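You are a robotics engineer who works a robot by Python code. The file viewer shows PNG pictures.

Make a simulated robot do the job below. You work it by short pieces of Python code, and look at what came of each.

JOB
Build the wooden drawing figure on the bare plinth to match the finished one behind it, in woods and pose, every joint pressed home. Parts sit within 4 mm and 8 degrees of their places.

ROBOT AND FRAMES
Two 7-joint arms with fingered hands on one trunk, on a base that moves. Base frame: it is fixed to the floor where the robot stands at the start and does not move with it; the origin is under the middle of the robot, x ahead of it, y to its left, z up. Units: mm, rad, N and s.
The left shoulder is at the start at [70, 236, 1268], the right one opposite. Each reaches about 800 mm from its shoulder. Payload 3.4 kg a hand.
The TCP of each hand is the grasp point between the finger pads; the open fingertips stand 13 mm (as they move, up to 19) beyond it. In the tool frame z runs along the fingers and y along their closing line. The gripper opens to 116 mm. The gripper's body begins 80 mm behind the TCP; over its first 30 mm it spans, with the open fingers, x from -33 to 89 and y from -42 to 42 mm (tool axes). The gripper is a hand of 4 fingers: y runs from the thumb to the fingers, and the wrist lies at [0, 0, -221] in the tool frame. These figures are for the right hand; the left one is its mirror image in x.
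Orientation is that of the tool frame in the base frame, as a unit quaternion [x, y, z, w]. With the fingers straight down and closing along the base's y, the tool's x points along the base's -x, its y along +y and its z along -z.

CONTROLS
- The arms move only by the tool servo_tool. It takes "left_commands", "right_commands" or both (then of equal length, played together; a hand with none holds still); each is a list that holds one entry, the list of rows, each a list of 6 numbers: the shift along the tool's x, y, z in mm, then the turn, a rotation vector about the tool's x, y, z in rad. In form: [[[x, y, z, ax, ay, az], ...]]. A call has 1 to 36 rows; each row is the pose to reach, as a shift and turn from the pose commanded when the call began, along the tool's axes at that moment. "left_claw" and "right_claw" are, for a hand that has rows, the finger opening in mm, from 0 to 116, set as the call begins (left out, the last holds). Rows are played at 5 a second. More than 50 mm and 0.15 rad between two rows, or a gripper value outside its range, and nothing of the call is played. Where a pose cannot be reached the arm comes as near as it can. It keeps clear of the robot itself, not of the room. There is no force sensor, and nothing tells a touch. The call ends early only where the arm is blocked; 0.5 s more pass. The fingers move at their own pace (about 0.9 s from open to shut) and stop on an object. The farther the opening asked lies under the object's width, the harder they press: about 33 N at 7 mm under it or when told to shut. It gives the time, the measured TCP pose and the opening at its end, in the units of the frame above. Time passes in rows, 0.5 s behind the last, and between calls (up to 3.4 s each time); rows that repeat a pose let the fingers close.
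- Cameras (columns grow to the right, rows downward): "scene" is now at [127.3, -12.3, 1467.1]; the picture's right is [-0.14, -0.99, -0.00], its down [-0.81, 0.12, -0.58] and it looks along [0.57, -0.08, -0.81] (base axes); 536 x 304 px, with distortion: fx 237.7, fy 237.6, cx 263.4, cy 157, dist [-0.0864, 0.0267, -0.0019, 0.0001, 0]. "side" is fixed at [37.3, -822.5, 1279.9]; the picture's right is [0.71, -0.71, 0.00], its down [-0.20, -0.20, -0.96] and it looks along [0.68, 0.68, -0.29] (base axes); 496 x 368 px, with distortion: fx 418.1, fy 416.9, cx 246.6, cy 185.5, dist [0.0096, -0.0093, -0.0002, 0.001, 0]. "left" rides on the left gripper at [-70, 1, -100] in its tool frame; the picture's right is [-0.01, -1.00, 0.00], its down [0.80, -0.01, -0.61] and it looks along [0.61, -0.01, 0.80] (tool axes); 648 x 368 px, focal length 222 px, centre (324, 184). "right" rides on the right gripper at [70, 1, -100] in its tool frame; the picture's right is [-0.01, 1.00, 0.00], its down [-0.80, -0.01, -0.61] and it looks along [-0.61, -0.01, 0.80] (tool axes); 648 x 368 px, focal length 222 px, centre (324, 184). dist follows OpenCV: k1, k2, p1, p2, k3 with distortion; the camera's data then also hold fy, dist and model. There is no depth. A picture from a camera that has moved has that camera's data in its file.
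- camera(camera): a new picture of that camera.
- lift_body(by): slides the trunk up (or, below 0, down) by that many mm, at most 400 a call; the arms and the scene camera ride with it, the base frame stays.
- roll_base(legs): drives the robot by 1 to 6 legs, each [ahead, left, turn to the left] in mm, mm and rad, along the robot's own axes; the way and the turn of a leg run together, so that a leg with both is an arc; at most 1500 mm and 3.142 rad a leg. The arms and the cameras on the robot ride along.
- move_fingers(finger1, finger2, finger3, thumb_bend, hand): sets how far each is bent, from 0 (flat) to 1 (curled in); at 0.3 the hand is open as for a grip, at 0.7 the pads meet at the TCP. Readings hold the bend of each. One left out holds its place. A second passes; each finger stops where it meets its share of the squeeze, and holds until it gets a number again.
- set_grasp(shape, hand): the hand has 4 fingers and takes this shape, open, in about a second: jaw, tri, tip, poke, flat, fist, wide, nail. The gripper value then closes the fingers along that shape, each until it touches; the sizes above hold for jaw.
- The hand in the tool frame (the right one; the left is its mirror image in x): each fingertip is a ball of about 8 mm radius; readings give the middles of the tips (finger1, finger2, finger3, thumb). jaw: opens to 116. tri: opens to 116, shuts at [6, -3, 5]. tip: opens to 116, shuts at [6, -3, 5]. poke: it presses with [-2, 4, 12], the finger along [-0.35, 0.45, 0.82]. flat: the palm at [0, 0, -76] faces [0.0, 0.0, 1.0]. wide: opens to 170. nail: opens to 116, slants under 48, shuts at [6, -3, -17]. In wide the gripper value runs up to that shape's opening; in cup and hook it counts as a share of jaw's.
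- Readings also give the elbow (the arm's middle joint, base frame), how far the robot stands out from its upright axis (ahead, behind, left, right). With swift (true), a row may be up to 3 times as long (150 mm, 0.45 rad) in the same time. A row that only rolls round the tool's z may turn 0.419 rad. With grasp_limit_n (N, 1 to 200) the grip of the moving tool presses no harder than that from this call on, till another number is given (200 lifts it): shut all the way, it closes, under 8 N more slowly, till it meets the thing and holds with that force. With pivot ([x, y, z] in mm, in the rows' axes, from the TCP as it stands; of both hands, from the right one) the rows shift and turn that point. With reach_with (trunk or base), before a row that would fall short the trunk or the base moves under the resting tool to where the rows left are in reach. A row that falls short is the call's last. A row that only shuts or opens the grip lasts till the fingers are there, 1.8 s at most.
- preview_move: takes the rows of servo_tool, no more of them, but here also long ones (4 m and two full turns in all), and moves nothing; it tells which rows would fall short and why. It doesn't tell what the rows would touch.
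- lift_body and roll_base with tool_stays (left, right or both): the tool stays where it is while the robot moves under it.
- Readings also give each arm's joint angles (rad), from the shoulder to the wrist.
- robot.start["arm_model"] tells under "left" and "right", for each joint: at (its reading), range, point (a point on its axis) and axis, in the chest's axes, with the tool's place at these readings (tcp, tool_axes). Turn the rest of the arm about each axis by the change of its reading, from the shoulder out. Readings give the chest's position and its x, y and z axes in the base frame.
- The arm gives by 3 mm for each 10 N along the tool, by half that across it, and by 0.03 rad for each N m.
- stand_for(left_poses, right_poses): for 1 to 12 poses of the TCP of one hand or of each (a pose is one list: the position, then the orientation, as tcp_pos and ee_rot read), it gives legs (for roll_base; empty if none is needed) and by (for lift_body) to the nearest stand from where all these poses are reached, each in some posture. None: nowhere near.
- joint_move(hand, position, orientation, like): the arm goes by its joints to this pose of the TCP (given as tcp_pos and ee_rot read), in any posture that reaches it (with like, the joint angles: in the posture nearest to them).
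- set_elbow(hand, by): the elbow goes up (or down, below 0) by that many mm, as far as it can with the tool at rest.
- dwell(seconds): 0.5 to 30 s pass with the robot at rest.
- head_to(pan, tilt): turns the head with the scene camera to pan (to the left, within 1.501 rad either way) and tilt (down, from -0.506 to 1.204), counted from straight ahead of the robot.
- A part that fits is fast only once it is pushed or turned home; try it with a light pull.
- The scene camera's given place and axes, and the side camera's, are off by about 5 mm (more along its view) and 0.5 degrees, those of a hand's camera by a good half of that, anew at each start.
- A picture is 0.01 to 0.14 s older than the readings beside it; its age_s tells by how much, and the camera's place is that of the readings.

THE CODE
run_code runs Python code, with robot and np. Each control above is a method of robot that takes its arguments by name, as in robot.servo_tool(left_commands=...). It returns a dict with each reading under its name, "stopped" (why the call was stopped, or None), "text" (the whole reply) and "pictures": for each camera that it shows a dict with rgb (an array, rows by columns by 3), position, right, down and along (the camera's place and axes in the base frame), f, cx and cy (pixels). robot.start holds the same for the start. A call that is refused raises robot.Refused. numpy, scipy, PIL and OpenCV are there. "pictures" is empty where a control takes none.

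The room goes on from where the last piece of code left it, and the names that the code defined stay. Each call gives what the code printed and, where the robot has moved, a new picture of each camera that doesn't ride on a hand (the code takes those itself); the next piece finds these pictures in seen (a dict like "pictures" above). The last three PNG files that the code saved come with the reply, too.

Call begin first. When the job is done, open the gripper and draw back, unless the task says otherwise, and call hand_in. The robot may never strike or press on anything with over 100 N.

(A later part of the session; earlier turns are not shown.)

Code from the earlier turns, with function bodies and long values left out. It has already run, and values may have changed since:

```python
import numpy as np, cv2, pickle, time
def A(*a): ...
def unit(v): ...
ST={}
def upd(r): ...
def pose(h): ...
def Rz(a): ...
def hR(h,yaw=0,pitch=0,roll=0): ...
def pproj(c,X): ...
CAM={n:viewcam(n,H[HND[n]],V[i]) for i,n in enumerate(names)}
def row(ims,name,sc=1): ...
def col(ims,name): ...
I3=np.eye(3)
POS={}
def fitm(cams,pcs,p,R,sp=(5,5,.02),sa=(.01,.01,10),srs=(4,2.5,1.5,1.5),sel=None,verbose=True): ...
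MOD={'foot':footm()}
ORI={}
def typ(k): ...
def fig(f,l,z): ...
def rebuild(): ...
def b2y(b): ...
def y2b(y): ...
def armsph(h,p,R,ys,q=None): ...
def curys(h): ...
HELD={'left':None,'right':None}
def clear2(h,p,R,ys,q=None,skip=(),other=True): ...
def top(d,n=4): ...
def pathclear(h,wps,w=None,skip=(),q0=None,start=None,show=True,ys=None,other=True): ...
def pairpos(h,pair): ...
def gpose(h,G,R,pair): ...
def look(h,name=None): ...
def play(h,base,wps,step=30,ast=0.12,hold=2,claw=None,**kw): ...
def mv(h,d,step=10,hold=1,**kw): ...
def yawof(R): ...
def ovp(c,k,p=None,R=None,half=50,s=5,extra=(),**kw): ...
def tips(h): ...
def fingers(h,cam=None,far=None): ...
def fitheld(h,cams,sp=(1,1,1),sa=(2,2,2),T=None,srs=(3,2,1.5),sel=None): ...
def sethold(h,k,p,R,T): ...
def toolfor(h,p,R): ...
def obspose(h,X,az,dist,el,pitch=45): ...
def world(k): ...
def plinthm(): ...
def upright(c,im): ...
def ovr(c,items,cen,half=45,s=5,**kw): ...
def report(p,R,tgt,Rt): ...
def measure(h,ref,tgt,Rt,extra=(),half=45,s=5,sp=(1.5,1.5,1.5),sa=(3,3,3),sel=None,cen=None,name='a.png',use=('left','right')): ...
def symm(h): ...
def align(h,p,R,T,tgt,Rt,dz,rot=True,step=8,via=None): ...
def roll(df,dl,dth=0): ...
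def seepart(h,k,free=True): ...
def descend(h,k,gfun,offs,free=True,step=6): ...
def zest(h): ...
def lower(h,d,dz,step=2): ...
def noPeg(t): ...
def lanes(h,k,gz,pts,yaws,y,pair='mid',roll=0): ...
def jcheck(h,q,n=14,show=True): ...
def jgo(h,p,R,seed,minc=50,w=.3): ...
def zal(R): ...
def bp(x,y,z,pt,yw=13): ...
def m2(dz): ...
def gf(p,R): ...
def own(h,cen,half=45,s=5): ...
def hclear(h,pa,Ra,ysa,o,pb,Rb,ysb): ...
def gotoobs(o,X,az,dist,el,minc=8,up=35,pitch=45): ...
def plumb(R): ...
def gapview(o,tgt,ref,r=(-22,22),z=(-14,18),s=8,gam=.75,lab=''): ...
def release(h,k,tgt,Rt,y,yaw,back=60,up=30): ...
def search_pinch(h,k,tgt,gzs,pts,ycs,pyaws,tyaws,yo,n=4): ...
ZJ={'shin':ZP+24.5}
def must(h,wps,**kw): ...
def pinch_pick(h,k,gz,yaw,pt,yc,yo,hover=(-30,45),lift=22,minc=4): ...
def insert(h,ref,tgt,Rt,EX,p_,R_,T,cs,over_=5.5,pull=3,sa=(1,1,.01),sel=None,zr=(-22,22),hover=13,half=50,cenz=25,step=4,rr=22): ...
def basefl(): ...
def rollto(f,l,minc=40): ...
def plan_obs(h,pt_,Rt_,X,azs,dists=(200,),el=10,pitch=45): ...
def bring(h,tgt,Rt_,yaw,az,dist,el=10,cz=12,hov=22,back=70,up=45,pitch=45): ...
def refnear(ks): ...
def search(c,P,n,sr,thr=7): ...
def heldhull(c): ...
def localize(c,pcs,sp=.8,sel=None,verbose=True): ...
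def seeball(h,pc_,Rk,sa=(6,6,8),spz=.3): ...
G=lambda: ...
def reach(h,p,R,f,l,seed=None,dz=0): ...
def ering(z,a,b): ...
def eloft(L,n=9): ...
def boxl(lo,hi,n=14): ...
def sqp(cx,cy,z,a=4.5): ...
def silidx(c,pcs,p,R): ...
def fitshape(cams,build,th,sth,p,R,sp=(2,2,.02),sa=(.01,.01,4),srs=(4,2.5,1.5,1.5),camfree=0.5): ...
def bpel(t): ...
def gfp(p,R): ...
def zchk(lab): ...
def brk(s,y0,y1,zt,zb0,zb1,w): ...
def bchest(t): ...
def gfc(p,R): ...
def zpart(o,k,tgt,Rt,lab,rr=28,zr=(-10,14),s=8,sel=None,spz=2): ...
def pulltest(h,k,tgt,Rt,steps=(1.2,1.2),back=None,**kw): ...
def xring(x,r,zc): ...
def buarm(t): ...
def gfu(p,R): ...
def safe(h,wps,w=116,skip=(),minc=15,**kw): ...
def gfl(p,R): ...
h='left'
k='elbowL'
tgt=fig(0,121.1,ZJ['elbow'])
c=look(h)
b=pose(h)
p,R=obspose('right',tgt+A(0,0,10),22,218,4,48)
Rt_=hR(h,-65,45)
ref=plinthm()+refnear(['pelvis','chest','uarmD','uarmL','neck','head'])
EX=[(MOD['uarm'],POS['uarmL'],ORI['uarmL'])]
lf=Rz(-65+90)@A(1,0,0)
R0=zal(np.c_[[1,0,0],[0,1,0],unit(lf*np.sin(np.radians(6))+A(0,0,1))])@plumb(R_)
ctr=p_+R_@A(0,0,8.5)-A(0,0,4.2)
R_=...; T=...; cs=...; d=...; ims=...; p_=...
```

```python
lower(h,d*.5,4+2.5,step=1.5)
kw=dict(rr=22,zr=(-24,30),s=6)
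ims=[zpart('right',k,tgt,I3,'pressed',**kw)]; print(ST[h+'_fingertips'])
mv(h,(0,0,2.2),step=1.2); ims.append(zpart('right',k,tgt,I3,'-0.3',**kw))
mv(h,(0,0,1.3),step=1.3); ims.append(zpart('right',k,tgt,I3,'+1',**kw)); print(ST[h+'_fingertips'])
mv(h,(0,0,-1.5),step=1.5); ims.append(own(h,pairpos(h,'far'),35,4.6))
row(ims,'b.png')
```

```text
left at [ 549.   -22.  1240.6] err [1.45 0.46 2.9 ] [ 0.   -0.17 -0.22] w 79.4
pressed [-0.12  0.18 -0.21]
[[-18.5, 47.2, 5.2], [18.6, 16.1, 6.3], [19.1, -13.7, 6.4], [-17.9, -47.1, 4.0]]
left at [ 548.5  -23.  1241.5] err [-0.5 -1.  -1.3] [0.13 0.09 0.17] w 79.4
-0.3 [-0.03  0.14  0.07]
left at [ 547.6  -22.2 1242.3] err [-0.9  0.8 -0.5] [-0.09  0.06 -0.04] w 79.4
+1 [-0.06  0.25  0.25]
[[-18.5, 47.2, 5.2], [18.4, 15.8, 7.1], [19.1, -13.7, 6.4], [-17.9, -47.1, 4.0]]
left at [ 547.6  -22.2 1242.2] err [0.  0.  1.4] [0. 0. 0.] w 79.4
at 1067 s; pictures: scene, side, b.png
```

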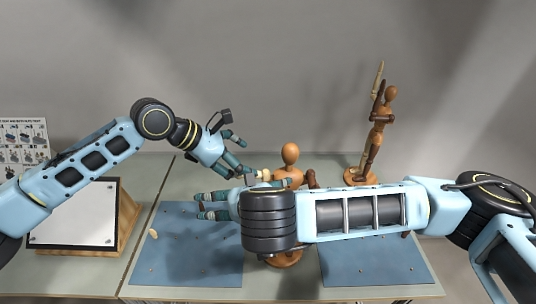

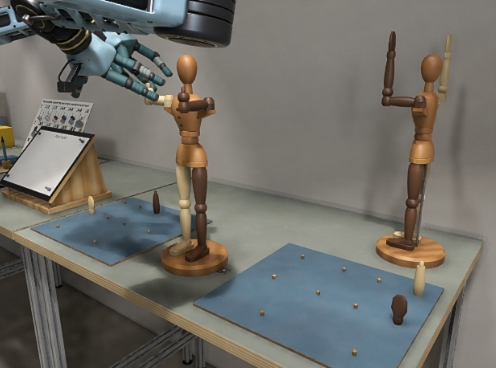

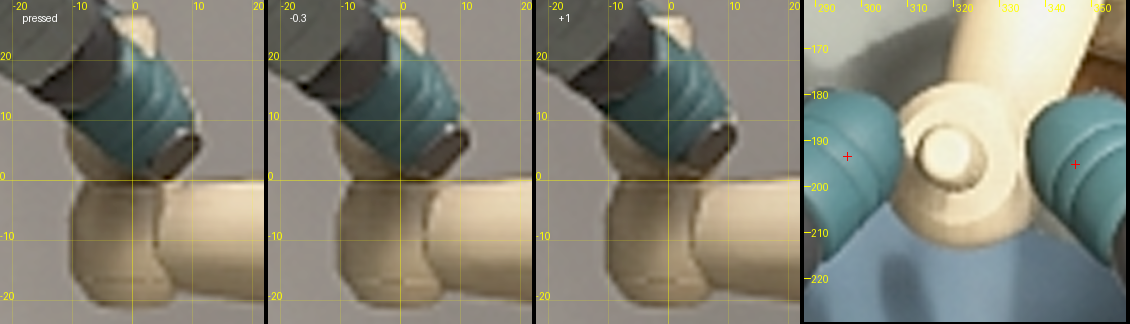

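```python
fingers(h,far=y2b(28)); HELD[h]=None; POS[k],ORI[k]=tgt.copy(),I3.copy(); rebuild()
b=pose(h); bk=-(Rz(-65)@A(1,0,0)); must(h,[(b[0]+bk*15+A(0,0,18),b[1]),(b[0]+bk*60+A(0,0,50),b[1]),(A(500,130,1300),hR(h,-50,45))],minc=4,step=20)
c=localize(look('right'),ref); 
p,R=fitm([c],MOD['uarm'],POS['uarmL'],ORI['uarmL'],sp=(.5,.5,1),sa=(2,.3,.3)); report(p,R,POS['uarmL'],ORI['uarmL'])
p,R=fitm([c],MOD['elbow'],POS[k],I3,sp=(.5,.5,1),sa=(1,1,.01)); report(p,R,POS[k],I3)
row([ovr(c,[(MOD['elbow'],p,R),(MOD['uarm'],POS['uarmL'],ORI['uarmL'])],fig(0,90,1212),half=(70,45),s=7)],'a.png')
k='foreD'
for gz in (22,):
  for pt in (45,):
    for yw in (-60,-40,-20,0,20):
        p,R=gpose(h,POS[k]+A(0,0,gz),hR(h,yw,pt),'far'); q,e,mg=reach(h,p,R,-520,60,dz=-100)
        print(pt,yw,top(clear2(h,p,R,(46,27),None,skip=[k],other=False),2),q,'%.1f %.2f'%(e,mg))
```

```text
tips [[-18.5, 47.2, 5.2], [19.2, 29.1, 4.9], [19.0, -28.6, 4.3], [-17.9, -47.1, 4.0]] bend [0.43, 0.56, 0.56, 0.44] w 79.4 None
clear [('elbowL', 13.1), ('uarmL', 20.6), ('otherarm', 30.2), ('chest', 63.4)] ikerr 0.0 margin 0.68 q [ 1.22  1.18 -0.94  1.84  1.82 -1.16  1.16]
left at [ 499.6  129.9 1301.2] err [-0.4 -0.1  1.2] [ 0.04 -0.05  0.06] w 79.4
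   q [1.206, 1.183, -0.929, 1.843, 1.819, -1.168, 1.159]
loc right [ 0.76 -0.44 -0.55]
fit [ 555.15  -77.98 1192.14] yaw 97.8 tilt [-0.04 -0.04] n [149] med 0.20 sd [0.8  0.23 0.22 0.32 0.57 0.58]
offset f,l,z [-0.6  -0.08  0.09] rot about f,l,z [ 0.03 -0.05  0.18]
fit [ 547.07  -12.45 1212.03] yaw 0.0 tilt [ 0.71 -0.01] n [53] med 0.23 sd [0.93 0.5  0.29 1.52 1.84 0.02]
offset f,l,z [ 0.11 -0.05  0.23] rot about f,l,z [0.1  0.71 0.  ]
45 -60 [('table', 13.7), ('easel', 21.9)] [ 1.09  0.31 -1.01  0.2   1.94 -1.11 -0.1 ] 17.4 0.17
45 -40 [('table', 13.7), ('easel', 43.9)] [ 0.91  0.54 -1.02  0.76  1.76 -0.77  0.49] 0.0 0.73
45 -20 [('table', 13.7), ('mpegs', 65.0)] [ 0.87  0.66 -1.16  1.09  1.26 -0.51  1.37] 0.0 1.05
45 0 [('table', 13.7), ('mpegs', 60.5)] [ 0.71  0.58 -0.93  1.22  0.52 -0.69  2.11] 0.0 0.89
45 20 [('table', 13.7), ('mpegs', 62.3)] [ 0.7   0.45 -0.9   1.2   0.16 -0.93  2.57] 0.0 0.43
at 1070 s; pictures: scene, side, a.png
```

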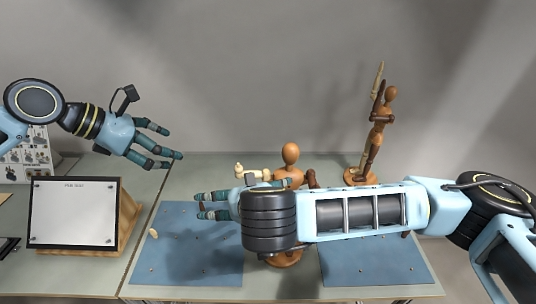

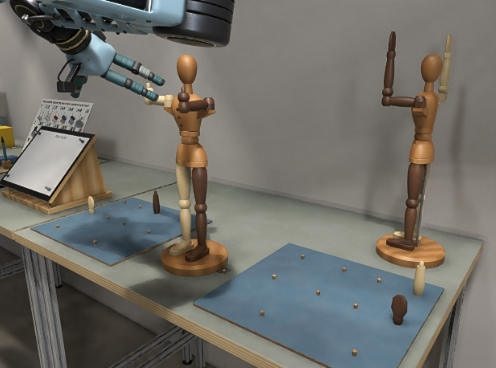

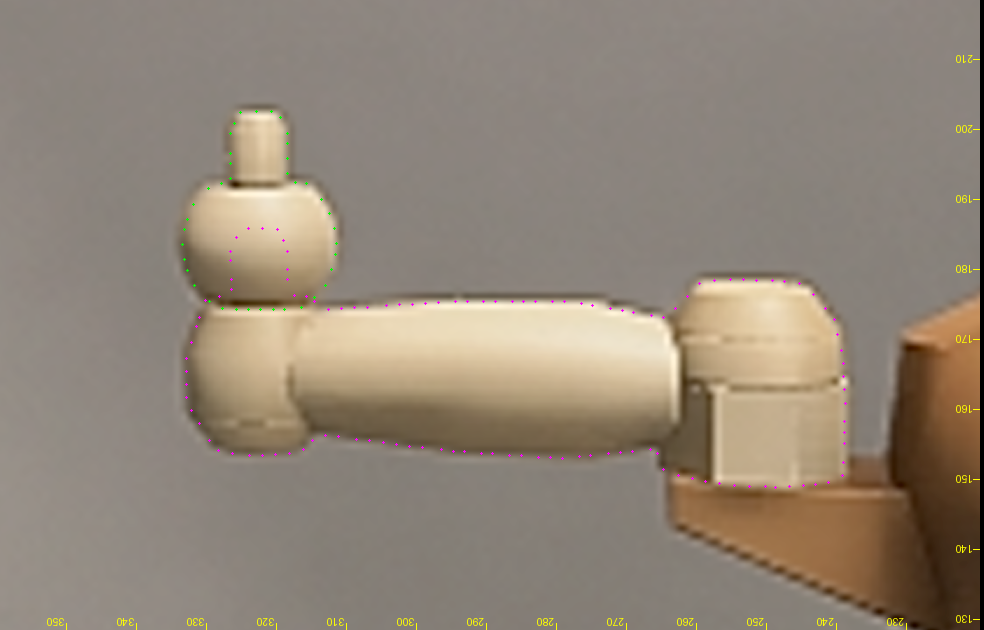

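```python
b=pose('right')
must('right',[(b[0]+A(-5,0,160),b[1]),(A(470,-160,1390),hR('right',35,48,180)),(A(470,-330,1390),hR('right',55,47,180))],minc=25,hold=1)
must('left',[(A(490,190,1300),hR(h,-25,45))],minc=20)
rollto(-520,60,minc=40)
print(top(clear2('right',pose('right')[0]-A(0,0,100),pose('right')[1],curys('right'))),top(clear2('left',pose('left')[0]-A(0,0,100),pose('left')[1],curys('left'))))
upd(robot.lift_body(by=-100)); print(ST['chest position'])
must(h,[(A(600,200,1060),hR(h,-12,45))],minc=25)
pinch_pick(h,k,20.5,-12,45,46,26,hover=(-30,70),lift=24,minc=4)
```

```text
clear [('head', 37.3), ('elbowD', 41.3), ('uarmD', 47.1), ('otherarm', 49.1)] ikerr 0.0 margin 0.06 q [ 1.16  1.54 -0.64  2.13 -1.14  1.21  1.4 ]
right at [ 464.7 -331.2 1387.9] err [-5.3 -1.2 -2.1] [-0.11  0.1  -0.24] w 169.5
   q [1.093, 1.58, -0.576, 2.171, -1.127, 1.178, 1.405]
clear [('elbowL', 137.2), ('uarmL', 146.1), ('chest', 207.5), ('head', 218.8)] ikerr 0.0 margin 0.48 q [ 1.18  1.39 -0.95  2.03  1.57 -1.03  1.64]
left at [ 491.8  189.4 1299.5] err [ 1.8 -0.6 -0.5] [ 0.12 -0.18  0.19] w 79.4
   q [1.169, 1.389, -0.937, 2.028, 1.566, -1.028, 1.634]
roll clear [('elbowL', 161.6), ('uarmL', 169.1), ('elbowD', 184.7), ('uarmD', 197.8)]
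base 43.4 -145.2 0.137 fig [-516.74   56.44    0.  ] None chest z 1394.6
[('elbowD', 117.8), ('uarmD', 128.3), ('head', 166.6), ('chest', 182.8)] [('elbowL', 139.4), ('uarmL', 139.7), ('easel', 203.3), ('chest', 208.3)]
[43.7, -142.8, 1296.7]
clear [('easel', 106.1), ('foreD', 135.6), ('uarmL', 139.3), ('elbowL', 140.5)] ikerr 0.0 margin 0.49 q [ 0.99  1.14 -1.12  1.83  1.04 -0.8   1.98]
left at [ 599.9  202.9 1056.6] err [-0.1  2.9 -3.4] [ 0.07  0.06 -0.15] w 79.4
   q [0.96, 1.148, -1.091, 1.829, 1.044, -0.801, 1.963]
tips [[-18.5, 47.2, 5.2], [19.0, 27.4, 4.6], [18.5, -27.0, 5.3], [-17.9, -47.1, 4.0]] bend [0.43, 0.57, 0.57, 0.44] w 79.4 None
clear [('foreD', 35.7), ('table', 82.2), ('mpegs', 102.4), ('easel', 109.0)] ikerr 0.0 margin 0.74 q [ 0.9   0.87 -1.17  1.48  0.92 -0.64  1.92]
left at [649.4 183.5 962.7] err [ 1.24  0.33 -0.59] [-0.02 -0.14  0.32] w 79.4
   q [0.913, 0.885, -1.187, 1.494, 0.906, -0.637, 1.951]
clear [('foreD', 9.6), ('table', 12.2), ('mpegs', 65.1), ('easel', 92.9)] ikerr 0.0 margin 1.06 q [ 0.9   0.66 -1.24  1.12  0.99 -0.48  1.78]
fit [667.77 179.43 856.1 ] yaw 0.0 tilt [-0. -0.] n [38] med 0.18 sd [0.31 0.25 0.04 0.02 0.02 0.02]
left at [665.1 178.2 920.4] err [-2.35 -1.29  2.61] [-0.05 -0.07 -0.2 ] w 79.4
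fit [667.24 179.35 856.1 ] yaw -0.0 tilt [0. 0.] n [33] med 0.17 sd [0.19 0.17 0.04 0.02 0.02 0.02]
left at [678.2 178.6 894.7] err [1.   1.37 1.41] [-0.07 -0.03  0.17] w 79.4
fit [668.21 179.33 856.1 ] yaw -0.0 tilt [0. 0.] n [50] med 0.24 sd [0.13 0.13 0.04 0.02 0.02 0.02]
grasp error (tool axes) [0.   1.53 0.3 ] world [ 0.52  1.45 -0.21]
in hand [33.01 -1.45 19.27]
tips [[-18.5, 47.2, 5.2], [19.1, 14.6, 5.8], [18.7, -14.8, 5.9], [-17.9, -47.1, 4.0]] bend [0.43, 0.65, 0.65, 0.44] w 79.4 None
left at [680.2 176.3 915.9] err [ 1.2 -1.4 -2.3] [-0.11  0.01 -0.04] w 79.4
[[-18.5, 47.2, 5.2], [19.1, 14.6, 5.8], [19.3, -17.0, 5.2], [-17.9, -47.1, 4.0]]
at 1090 s; pictures: scene, side, a.png
```

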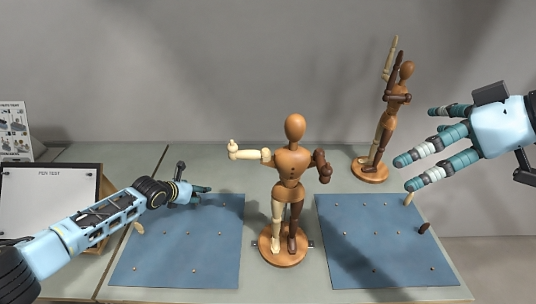

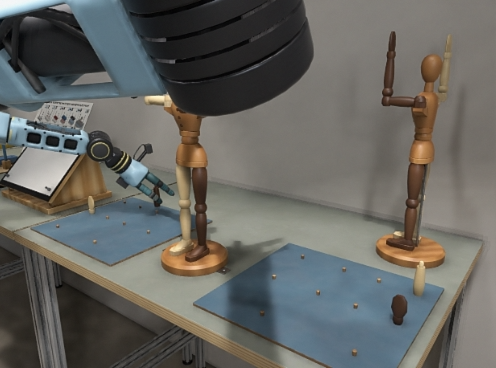

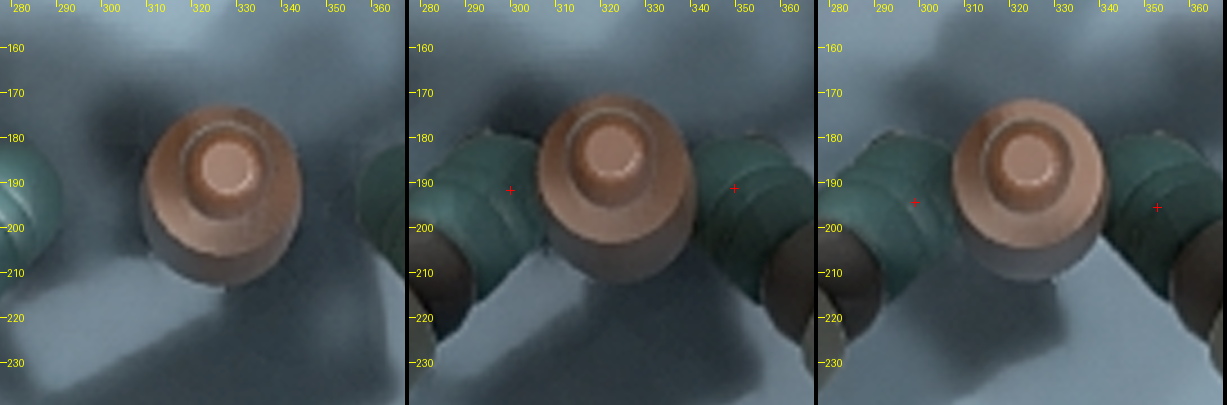

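```python
c=look(h); p_,R_,T=fitheld(h,[c],sp=(2,2,.5),sa=(1,1,.01),srs=(5,3,1.5)); sethold(h,k,p_,R_,T)
b=pose(h); must(h,[(b[0]+A(-30,5,90),b[1]),(A(500,190,1230),hR(h,-25,45))],minc=15,hold=1)
upd(robot.lift_body(by=100)); print(ST['chest position'])
ZJ['fore']=1211.7+17.1; tgt=fig(-66,-55.1,ZJ['fore'])
for yw in (-70,-50,-35,-20,0,20):
    Rt_=hR(h,yw,45); pt_=tgt-Rt_@HELD[h][1]
    print(yw,[top(clear2(h,pt_,Rt_,(yc,26),skip=['elbowD'],other=False),1) for yc in(46,36,28)],reach(h,pt_,Rt_,-565,-30))
```

```text
fit [670.73 177.75 878.31] yaw 0.0 tilt [-0.06  0.61] n [40] med 0.19 sd [1.29 0.76 0.93 0.84 1.32 0.02]
in hand [33.04 -0.7  19.44]
clear [('table', 47.7), ('mpegs', 91.2), ('easel', 96.6), ('handL', 116.8)] ikerr 0.0 margin 0.39 q [ 1.23  1.48 -0.9   2.12  1.65 -1.08  1.66]
left at [ 502.6  190.4 1230.9] err [2.6 0.4 0.9] [ 0.17  0.25 -0.35] w 79.4
   q [1.194, 1.47, -0.853, 2.115, 1.655, -1.105, 1.656]
[43.8, -142.6, 1393.1]
-70 [[('head', -4.9)], [('head', -4.9)], [('head', -4.9)]] (array([ 1.31,  0.57, -1.17,  1.72,  1.6 , -1.1 ,  1.28]), np.float64(0.0017339409911231868), 0.7885274790307817)
-50 [[('uarmD', 8.2)], [('uarmD', 8.2)], [('uarmD', 8.2)]] (array([ 1.33,  0.59, -1.22,  1.91,  1.25, -1.08,  1.85]), np.float64(0.0014543726002264775), 0.6054173731390828)
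-35 [[('uarmD', 8.1)], [('uarmD', 8.1)], [('uarmD', 8.1)]] (array([ 1.33,  0.54, -1.23,  1.98,  0.99, -1.21,  2.24]), np.float64(0.0022039401606218792), 0.5294630680244219)
-20 [[('head', 5.2)], [('uarmD', 8.2)], [('uarmD', 8.2)]] (array([ 1.34,  0.45, -1.26,  2.  ,  0.81, -1.41,  2.55]), np.float64(0.002766754685618083), 0.4492702715105872)
0 [[('head', 7.5)], [('uarmD', 8.4)], [('uarmD', 8.4)]] (array([ 1.15,  0.2 , -1.11,  1.93,  0.48, -1.8 ,  2.71]), np.float64(0.014878565539812087), 0.20842687779299318)
20 [[('uarmD', 8.5)], [('uarmD', 8.5)], [('uarmD', 8.5)]] (array([ 1.22,  0.05, -1.19,  1.75,  0.41, -2.01,  2.99]), np.float64(0.04553237719002472), 4.440892098500626e-16)
at 1095 s; pictures: scene, side
```

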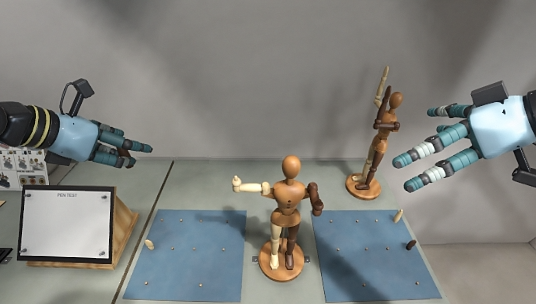

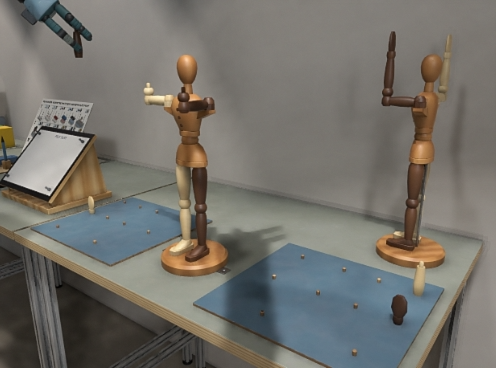

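```python
for yw in (-50,-45,-40,-35,-30):
    Rt_=hR(h,yw,45); pt_=tgt-Rt_@HELD[h][1]
    print(yw,[[round(clear2(h,pt_+A(0,0,dz),Rt_,(47,y),other=False)['head']) for dz in(-3,10,25)] for y in(15,26)])
```

```text
-50 [[12, 17, 22], [11, 14, 20]]
-45 [[10, 17, 26], [10, 17, 22]]
-40 [[9, 15, 23], [9, 15, 23]]
-35 [[7, 13, 20], [7, 13, 20]]
-30 [[7, 10, 17], [7, 10, 17]]
at 1095 s; pictures: none, as the robot has not moved
```

```python
for yw in (-45,-40,-35,-30,-25):
    Rt_=hR(h,yw,45); pt_=tgt-Rt_@HELD[h][1]
    print(yw,[[round(clear2(h,pt_+A(0,0,dz),Rt_,(32,y),other=False)['head']) for dz in(-3,10,25)] for y in(15,26)])
im0=own(h,pairpos(h,'far'),60,4)
fingers(h,cam=y2b(32))
row([im0,own(h,pairpos(h,'far'),60,4)],'a.png')
```

```text
-45 [[15, 21, 27], [15, 18, 22]]
-40 [[16, 22, 31], [16, 22, 25]]
-35 [[16, 22, 30], [16, 22, 28]]
-30 [[16, 21, 29], [16, 21, 29]]
-25 [[16, 21, 27], [16, 21, 27]]
tips [[-19.2, 33.0, 5.3], [19.1, 14.6, 5.8], [18.6, -16.7, 7.4], [-19.5, -32.9, 4.1]] bend [0.53, 0.65, 0.64, 0.53] w 51.3 None
at 1096 s; pictures: scene, side, a.png
```

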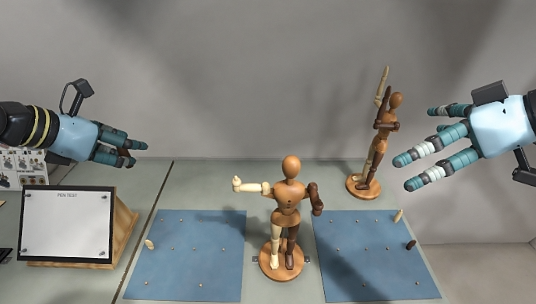

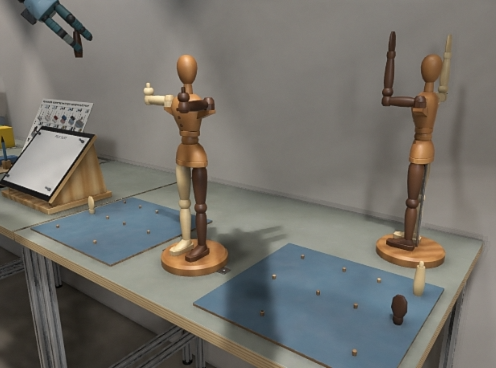

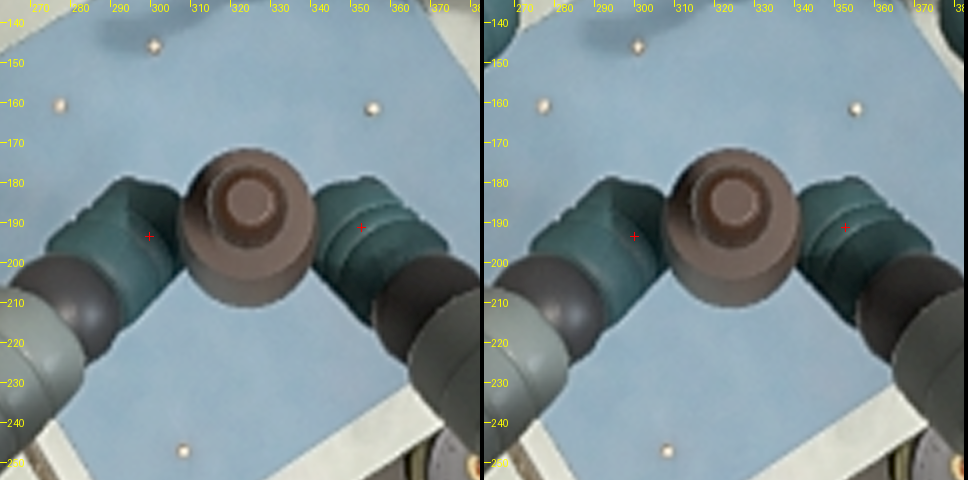

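```python
rollto(-562,-15,minc=40)
Rt_=hR(h,-33,45); pt_=tgt-Rt_@HELD[h][1]
plan_obs(h,pt_,Rt_,tgt+A(0,0,15),(50,58,66),(205,),el=5,pitch=48)
ref=plinthm()+refnear(['pelvis','chest','uarmD','uarmL','neck','head','elbowD','elbowL']); EX=[(MOD['elbow'],POS['elbowD'],I3)]
p,R=obspose('right',tgt+A(0,0,15),60,205,5,48)
must('right',[(p+A(0,-40,70),R),(p,R)],minc=25,hold=2)
must(h,[(A(450,20,1370),Rt_),(pt_+A(-25,10,100),Rt_),(pt_+A(0,0,26),Rt_)],minc=8,hold=2,step=25)
p_,R_,T,cs=measure(h,ref,tgt,plumb(pose(h)[1]@HELD[h][2]),EX,half=65,s=4.5,sa=(3,3,.01),sp=(2,2,2),cen=tgt+A(0,0,42))
print(ST[h+'_fingertips'])
```

```text
roll clear [('elbowL', 146.4), ('uarmL', 158.0), ('elbowD', 184.7), ('uarmD', 197.8)]
base 5.0 -222.7 0.128 fig [-565.1   -15.27    0.  ] None chest z 1393.9
50 205 [('elbowD', 113.5), ('uarmD', 120.6)] hands 45 [ 0.84  1.14 -0.82  2.47 -2.08  1.08  2.08] 0.0 0.04
58 205 [('elbowD', 113.5), ('uarmD', 120.5)] hands 48 [ 0.86  1.19 -0.83  2.38 -1.86  0.97  1.8 ] 0.0 0.14
66 205 [('elbowD', 113.5), ('uarmD', 117.1)] hands 48 [ 0.89  1.2  -0.84  2.26 -1.64  0.95  1.5 ] 0.0 0.25
clear [('elbowD', 113.5), ('uarmD', 120.4), ('chest', 132.4), ('head', 152.7)] ikerr 0.0 margin 0.16 q [ 0.89  1.2  -0.85  2.35 -1.8   0.95  1.73]
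right at [ 462.1 -269.3 1244.8] err [-2.2  -1.04 -1.97] [-0.05 -0.01  0.02] w 169.5
   q [0.869, 1.203, -0.827, 2.368, -1.815, 0.962, 1.742]
clear [('elbowD', 16.7), ('head', 29.5), ('uarmD', 33.0), ('otherarm', 51.9)] ikerr 0.0 margin 0.31 q [ 1.44  0.49 -1.27  1.96  1.03 -1.25  2.34]
left at [ 514.8 -201.3 1290.5] err [ 1.38 -0.83 -1.41] [-0.25 -0.08 -0.17] w 51.1
   q [1.41, 0.499, -1.244, 1.984, 1.005, -1.265, 2.332]
loc left [ 0.51  0.49 -0.5 ]
loc right [-0.67  2.17 -0.87]
fit [ 505.79 -196.96 1252.76] yaw -21.3 tilt [-0.11  0.08] n [58, 87] med 0.23 sd [0.33 0.48 0.32 0.54 0.39 0.02]
offset f,l,z [ 0.66 -1.24 23.96] rot about f,l,z [-0.1 -0.1  0.1]
[[-19.2, 33.0, 5.3], [19.1, 14.6, 5.8], [18.6, -16.7, 7.4], [-19.5, -32.9, 4.1]]
at 1105 s; pictures: scene, side, a.png
```

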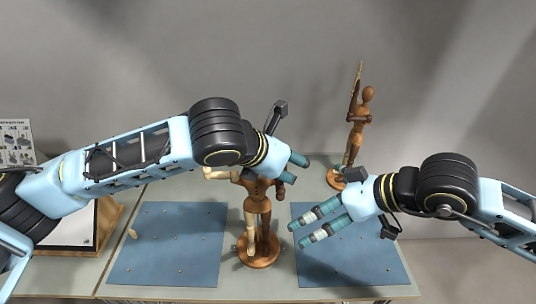

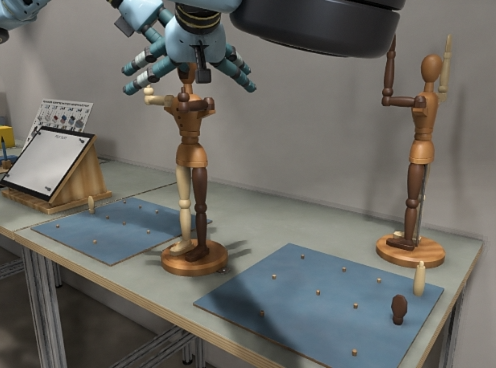

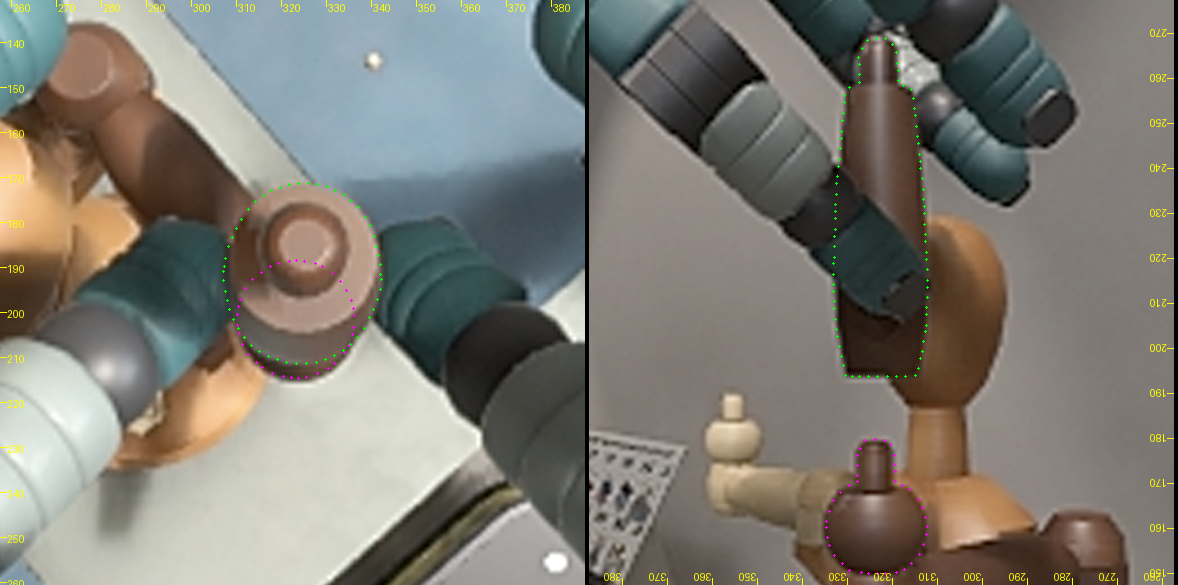

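```python
p_,R_,T,cs=insert(h,ref,tgt,None,EX,p_,R_,T,cs,over_=2.8,pull=0,sa=(.8,.8,.01),half=60,cenz=28,zr=(-40,24))
print(ST[h+'_fingertips'])
```

```text
in hand [33.79 -0.39 20.54]
left at [ 512.1 -199.9 1278.8] err [-1.    0.64 -1.41] [-0.15 -0.18 -0.1 ] w 51.1
loc left [ 0.49 -0.01 -1.15]
loc right [-0.52  2.23 -0.87]
fit [ 503.46 -194.91 1242.24] yaw -21.3 tilt [-0.12  0.17] n [61, 85] med 0.23 sd [0.26 0.34 0.27 0.41 0.33 0.02]
offset f,l,z [-1.38  1.11 13.44] rot about f,l,z [-0.19 -0.1   0.07]
left at [ 514.7 -200.  1279. ] err [ 1.67  0.48 -0.85] [-0.07 -0.02 -0.07] w 51.1
loc left [0.93 0.31 0.23]
loc right [-0.59  2.3  -0.91]
fit [ 505.35 -195.64 1241.32] yaw -21.2 tilt [0.03 0.2 ] n [60, 83] med 0.23 sd [0.31 0.41 0.26 0.47 0.37 0.02]
offset f,l,z [ 0.41  0.13 12.52] rot about f,l,z [-0.2   0.06  0.12]
left at [ 514.  -201.8 1270.6] err [-0.32 -1.62 -0.38] [0. 0. 0.] w 51.1
loc left [ 1.   -0.72 -1.26]
loc right [-0.65  2.18 -0.82]
fit [ 504.57 -196.21 1233.66] yaw -21.3 tilt [ 1.29 -0.53] n [57, 76] med 0.25 sd [0.29 0.41 0.32 0.47 0.36 0.02]
offset f,l,z [-0.44 -0.33  4.86] rot about f,l,z [0.7  1.21 0.09]
left at [ 512.1 -201.1 1265.5] err [-1.9   0.7   2.56] [-0.04  0.01  0.1 ] w 51.1
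loc left [-0.05  0.34 -0.73]
loc right [-0.78  2.02 -0.8 ]
fit [ 504.19 -196.   1228.26] yaw -21.2 tilt [ 0.15 -0.15] n [58, 67] med 0.22 sd [0.32 0.41 0.39 0.47 0.38 0.02]
offset f,l,z [-0.8  -0.07 -0.54] rot about f,l,z [0.16 0.13 0.03]
PRESSED [-0.8  -0.07 -0.54] [ 512.33 -200.76 1265.98]
left at [ 513.6 -201.5 1266.4] err [ 1.5 -0.4 -1.9] [ 0.1  -0.03  0.04] w 51.1
[[-19.2, 33.0, 5.3], [19.1, 14.6, 5.8], [18.4, -14.8, 7.7], [-19.5, -32.9, 4.1]]
at 1112 s; pictures: scene, side, a.png, b.png
```

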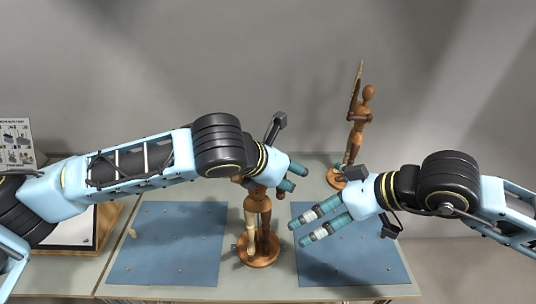

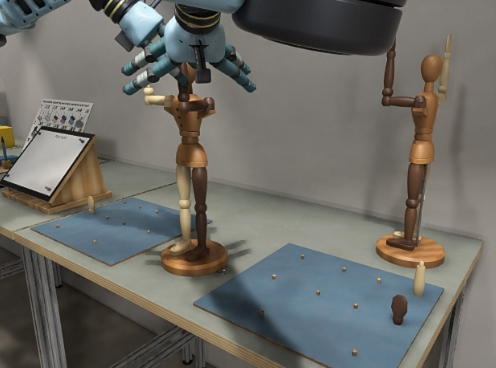

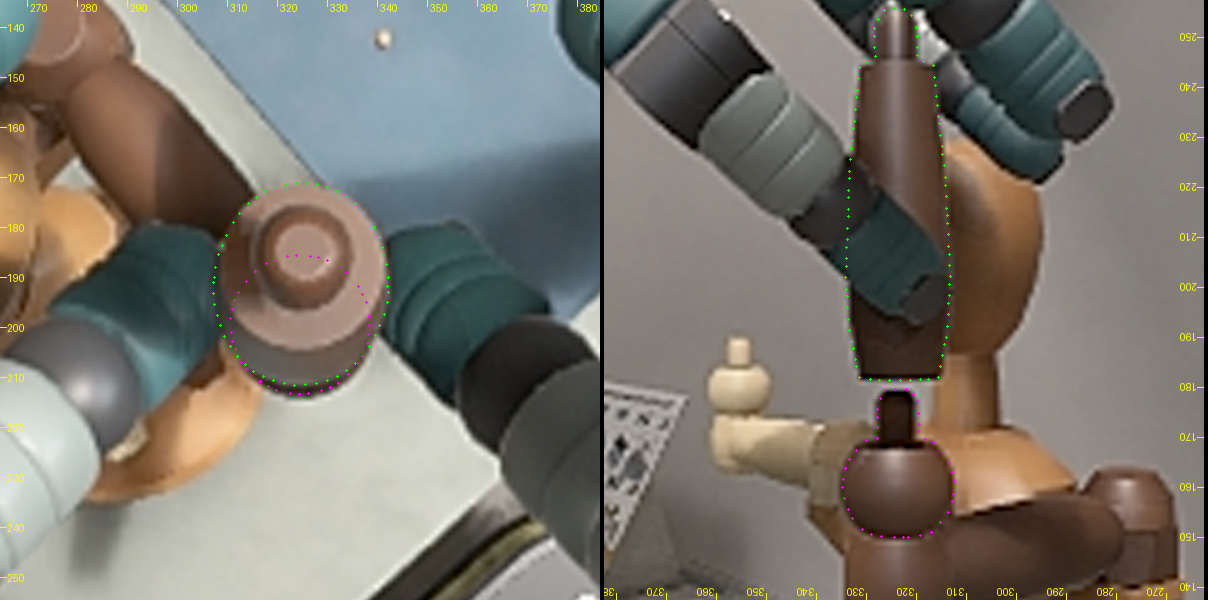

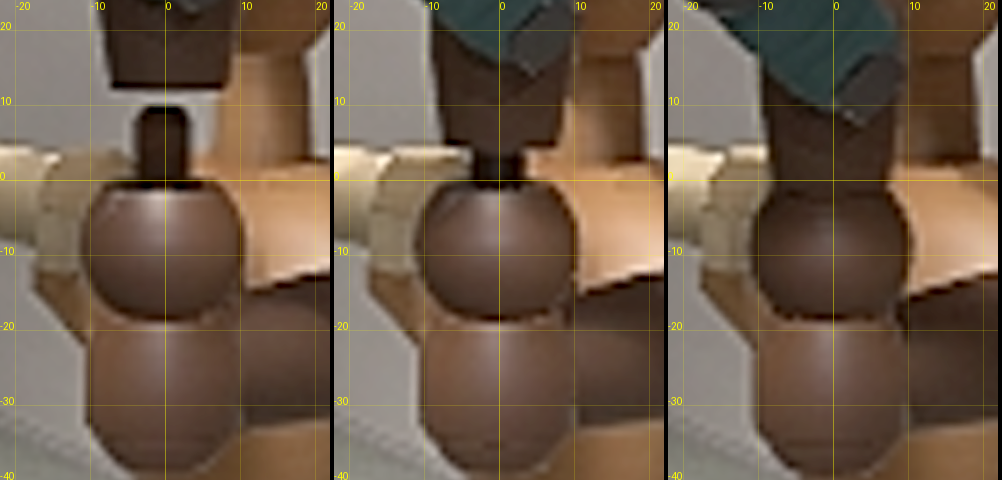

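```python
pulltest(h,k,tgt,I3,steps=(1.0,),back=1.7,rr=24,zr=(-40,72),s=5); print(ST[h+'_fingertips'])
```

```text
cmd 0 [-0.06 -0.02  0.08]
left at [ 513.9 -201.2 1266.9] err [ 0.3  0.3 -0.5] [0. 0. 0.] w 51.1
cmd 1.0 [-0.05 -0.11  0.02]
left at [ 513.6 -201.5 1266.5] err [-0.3 -0.3  1.3] [0. 0. 0.] w 51.1
[[-19.2, 33.0, 5.3], [19.1, 14.6, 5.8], [18.4, -14.8, 7.7], [-19.5, -32.9, 4.1]]
at 1113 s; pictures: scene, side, b.png
```

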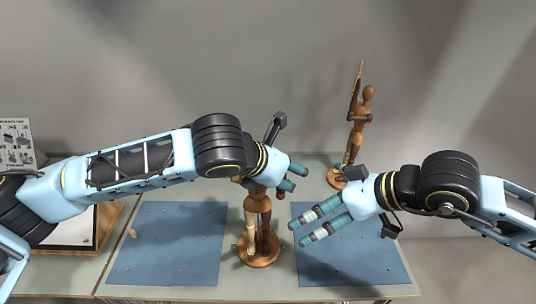

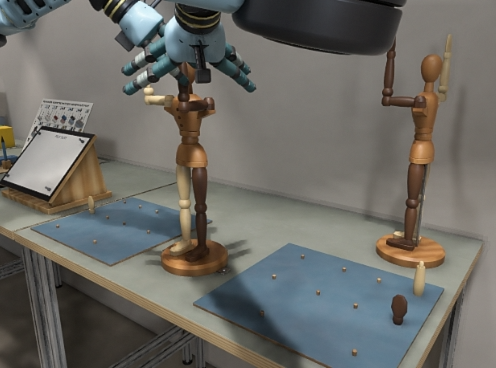

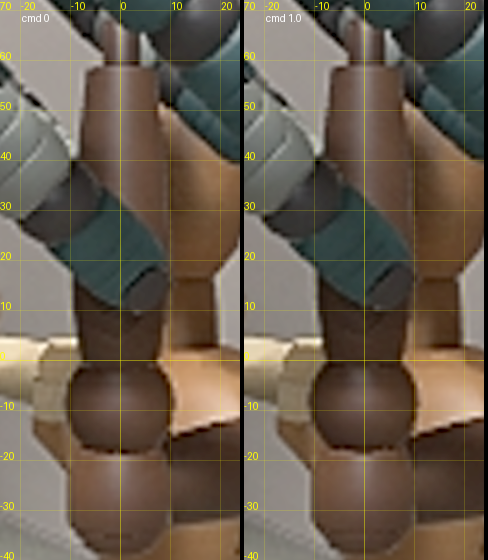

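```python
tgt[2]=ZJ['fore']=1228.7
fingers(h,far=y2b(26)); HELD[h]=None; POS[k],ORI[k]=tgt.copy(),I3.copy(); rebuild()
b=pose(h); bk=-(Rz(-33)@A(1,0,0)); must(h,[(b[0]+bk*5+A(0,0,35),b[1]),(b[0]+bk*30+A(0,0,85),b[1]),(A(460,20,1390),b[1]),(A(480,140,1370),hR(h,-45,45))],minc=4,step=20)
c=localize(look('right'),ref)
for kk in('uarmD','elbowD','foreD'):
    p,R=fitm([c],MOD[typ(kk)],POS[kk],ORI[kk],sp=(.5,.5,1),sa=(1,1,.1),verbose=False); print(kk,end=' '); report(p,R,POS[kk],ORI[kk])
row([ovr(c,[(MOD[typ(kk)],POS[kk],ORI[kk]) for kk in('uarmD','elbowD','foreD')],tgt+A(0,0,15),half=(80,75),s=4.5)],'a.png')
print([ (np.round(g.min(0),1).tolist(),np.round(g.max(0),1).tolist()) for g in MOD['hand']],POS['handD'],yawof(ORI['handD']),POS['handL'],yawof(ORI['handL']))
ims=[]
for kk in('handD','handL'):
    X=POS[kk]+A(0,0,25)
    old=[(n_,c) for n_,c in CAM.items() if 90<pproj(c,X)[0][0][0]<560 and 50<pproj(c,X)[0][0][1]<300 and 0<pproj(c,X)[1][0]<330]
    print(kk,[(n_,round(float(np.linalg.norm(c['position']-X)))) for n_,c in old])
    ims+=[ovp(c,kk,half=32,s=5,lab=str(n_)) for n_,c in old[:6]]
col([row(ims[i:i+4],None) for i in range(0,len(ims),4)],'b.png')
```

```text
tips [[-19.2, 33.0, 5.3], [18.5, 27.6, 5.0], [19.1, -26.6, 5.0], [-19.5, -32.9, 4.1]] bend [0.53, 0.57, 0.57, 0.53] w 51.1 None
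clear [('foreD', 10.2), ('head', 22.7), ('elbowD', 25.1), ('uarmD', 38.3)] ikerr 0.0 margin 0.35 q [ 1.31  1.33 -0.84  1.74  1.96 -1.35  1.1 ]
left at [ 479.1  140.4 1372.7] err [-0.9  0.4  2.7] [-0.03  0.37  0.24] w 51.1
   q [1.26, 1.328, -0.785, 1.751, 1.946, -1.36, 1.11]
loc right [-0.95  1.36  0.19]
uarmD offset f,l,z [-0.27 -0.24 -0.43] rot about f,l,z [-0.77  0.21 -0.04]
elbowD offset f,l,z [-0.34 -0.08 -0.27] rot about f,l,z [ 0.04 -0.17 -0.  ]
foreD offset f,l,z [-0.4  -0.11 -0.15] rot about f,l,z [ 0.62 -0.5  -0.  ]
[([-8.9, -8.9, 0.0], [8.9, 8.9, 4.0]), ([-9.2, -9.2, 4.0], [9.2, 9.2, 9.0]), ([-9.2, -9.2, 9.0], [9.2, 9.2, 14.0]), ([-6.0, -13.8, 14.0], [6.0, 13.8, 27.0]), ([-5.0, -13.8, 27.0], [5.0, 13.8, 42.0]), ([-4.0, -12.8, 42.0], [4.0, 12.8, 51.5])] [ 652.42 -569.5   856.11] 7.029826911803446 [533.61 312.81 856.11] 6.612898115441925
handD [('cR0', 363), ('cR1', 305), ('cR2', 308), ('cR3', 310), ('cR6', 312), ('dR3', 307), ('pR3', 360), ('fD1', 210), ('fD2', 180), ('fD3', 227), ('fD4', 181), ('fD5', 151), ('fD6', 151), ('fD7', 165)]
handL [('cL0', 303), ('cL1', 297), ('cL2', 296), ('cL3', 285), ('cL4', 314), ('cL5', 298), ('cL6', 327)]
at 1121 s; pictures: scene, side, a.png, b.png
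```

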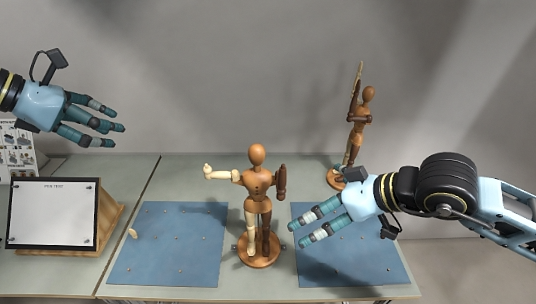

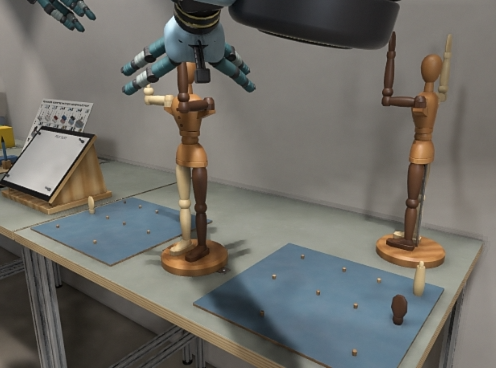

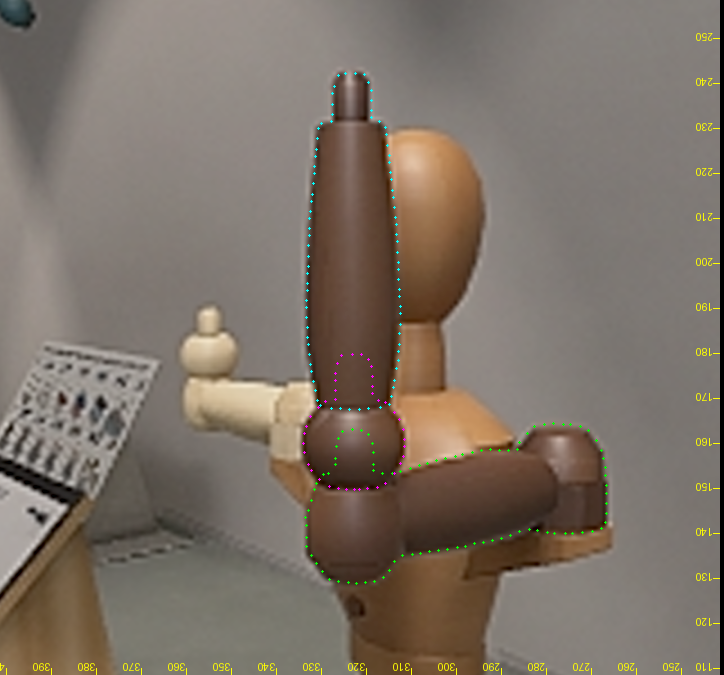

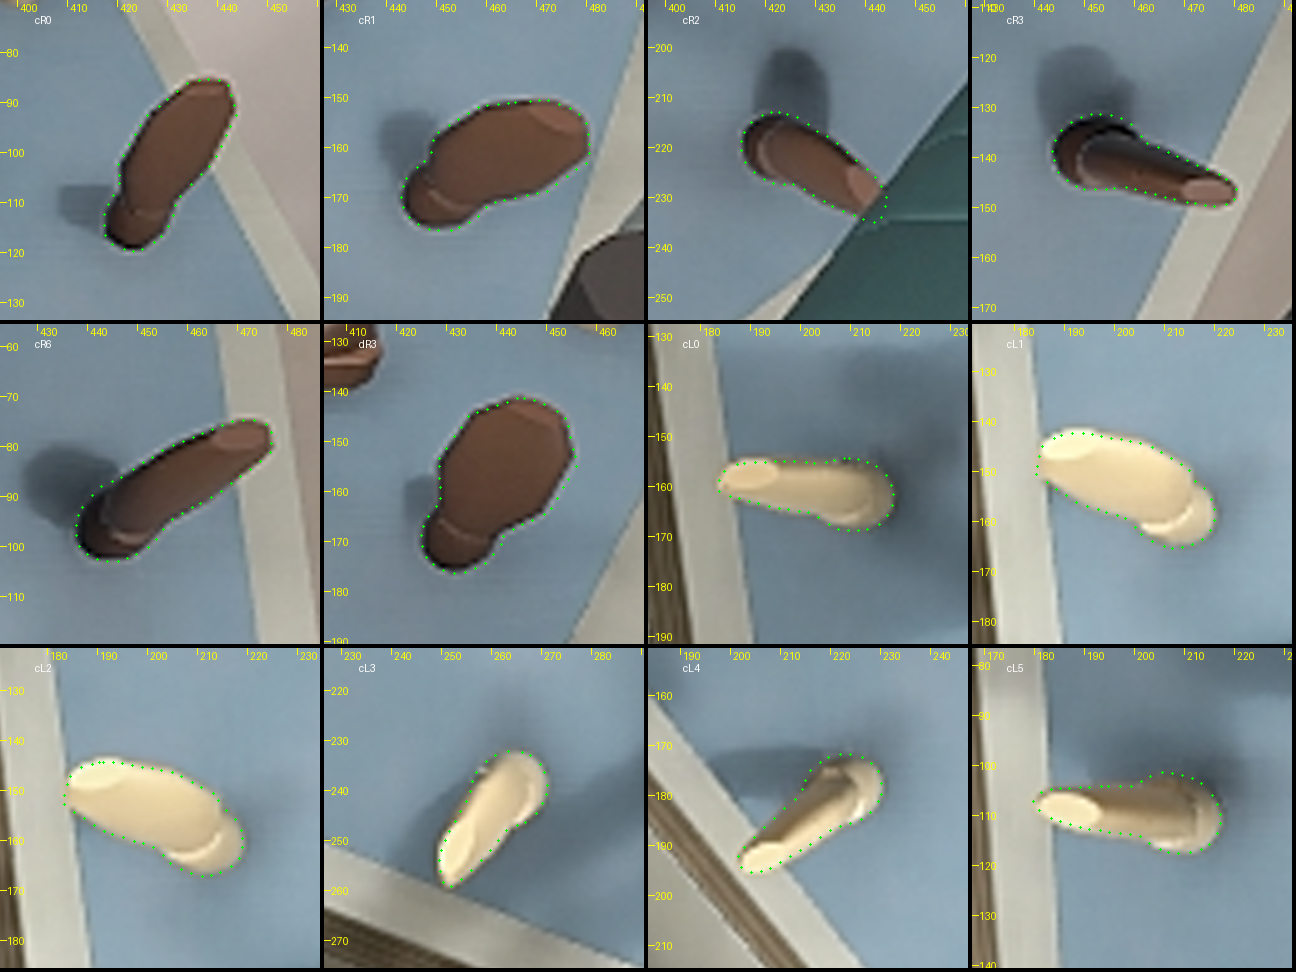

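```python
b=pose('right'); must('right',[(b[0]+A(5,-60,40),b[1]),(A(490,-400,1330),hR('right',55,47,180))],minc=25)
upd(robot.set_grasp(shape='jaw',hand='right'))
must('right',[(A(500,-410,1320),hR('right',50,45,90))],minc=20,ast=.14)
must('right',[(A(510,-420,1300),hR('right',30,45,0))],minc=20,ast=.14,hold=1)
must('left',[(A(480,170,1400),hR('left',-50,45,90))],minc=20,ast=.14)
must('left',[(A(480,180,1400),hR('left',-55,47,180))],minc=20,ast=.14,hold=1)
upd(robot.set_grasp(shape='wide',hand='left'))
h='right';k='foreL'
for f,l in((-510,-60),(-490,-60),(-510,-100)):
    for yw in (-25,-10,5):
        p,R=gpose(h,POS[k]+A(0,0,20.5),hR(h,yw,45),'far'); q,e,mg=reach(h,p,R,f,l,dz=-120,seed=(.8,.6,-1.2,1.2,-2.3,.6,-.6))
        print(f,l,yw,top(clear2(h,p,R,(34,27),None,skip=[k],other=False),2),q,'%.1f %.2f'%(e,mg))
```

```text
clear [('foreD', 109.7), ('elbowD', 119.2), ('uarmD', 126.6), ('chest', 146.6)] ikerr 0.0 margin 0.16 q [ 0.97  1.6  -0.68  2.19 -1.2   0.99  1.32]
right at [ 489.8 -399.1 1332.9] err [-0.2  0.9  2.9] [ 0.26 -0.16 -0.13] w 169.5
   q [0.949, 1.606, -0.649, 2.208, -1.201, 0.991, 1.342]
clear [('foreD', 161.1), ('elbowD', 184.7), ('uarmD', 193.8), ('head', 220.0)] ikerr 0.0 margin 0.32 q [ 0.94  1.59 -0.66  2.19 -1.3   1.01 -0.13]
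right at [ 500.1 -411.6 1318.6] err [ 0.1 -1.6 -1.4] [-0.35 -0.06 -0.2 ] w 115.6
   q [0.922, 1.6, -0.646, 2.204, -1.304, 1.002, -0.127]
clear [('foreD', 145.1), ('elbowD', 163.1), ('uarmD', 170.5), ('chest', 200.7)] ikerr 0.0 margin 0.18 q [ 0.9   1.6  -0.67  2.34 -1.71  0.99 -1.14]
right at [ 512.7 -419.9 1300.8] err [2.7 0.1 0.8] [0.08 0.18 0.3 ] w 115.6
   q [0.881, 1.6, -0.651, 2.337, -1.695, 0.993, -1.143]
clear [('elbowL', 194.1), ('uarmL', 206.4), ('head', 252.4), ('chest', 262.9)] ikerr 0.0 margin 0.44 q [ 1.28  1.21 -0.67  1.53  1.93 -1.57 -0.6 ]
left at [ 482.1  170.8 1399.4] err [ 2.1  0.8 -0.6] [0.54 0.18 0.01] w 51.1
   q [1.312, 1.218, -0.705, 1.529, 1.944, -1.571, -0.611]
clear [('elbowL', 232.5), ('uarmL', 245.1), ('head', 288.2), ('easel', 427.8)] ikerr 0.0 margin 0.38 q [ 1.28  1.18 -0.65  1.44  1.98 -1.62 -2.3 ]
left at [ 478.1  180.2 1399.2] err [-1.9  0.2 -0.8] [-0.11 -0.29 -0.07] w 51.1
   q [1.211, 1.175, -0.565, 1.452, 1.96, -1.637, -2.3]
-510 -60 -25 [('table', 12.2), ('handD', 39.4)] [ 1.32  0.7  -1.94  1.13 -2.5   0.81  0.08] 0.0 0.36
-510 -60 -10 [('table', 12.2), ('handD', 33.5)] [ 1.18  0.83 -1.7   1.19 -2.56  0.63 -0.25] 0.0 0.31
-510 -60 5 [('table', 12.2), ('handD', 24.6)] [ 0.91  0.88 -1.25  1.17 -2.34  0.51 -0.93] 0.0 0.52
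-490 -60 -25 [('table', 12.2), ('handD', 39.4)] [ 1.38  0.76 -2.03  1.26 -2.53  0.83  0.18] 0.0 0.33
-490 -60 -10 [('table', 12.2), ('handD', 33.5)] [ 1.16  0.91 -1.68  1.31 -2.62  0.67 -0.2 ] 0.0 0.24
-490 -60 5 [('table', 12.2), ('handD', 24.6)] [ 0.86  0.95 -1.24  1.29 -2.42  0.52 -0.83] 0.0 0.44
-510 -100 -25 [('table', 12.2), ('handD', 39.4)] [ 1.35  0.63 -1.99  1.16 -2.5   0.87  0.16] 0.0 0.37
-510 -100 -10 [('table', 12.2), ('handD', 33.5)] [ 1.28  0.77 -1.87  1.24 -2.58  0.68 -0.08] 0.0 0.28
-510 -100 5 [('table', 12.2), ('handD', 24.6)] [ 0.97  0.85 -1.36  1.24 -2.48  0.56 -0.71] 0.0 0.39
at 1135 s; pictures: scene, side
```

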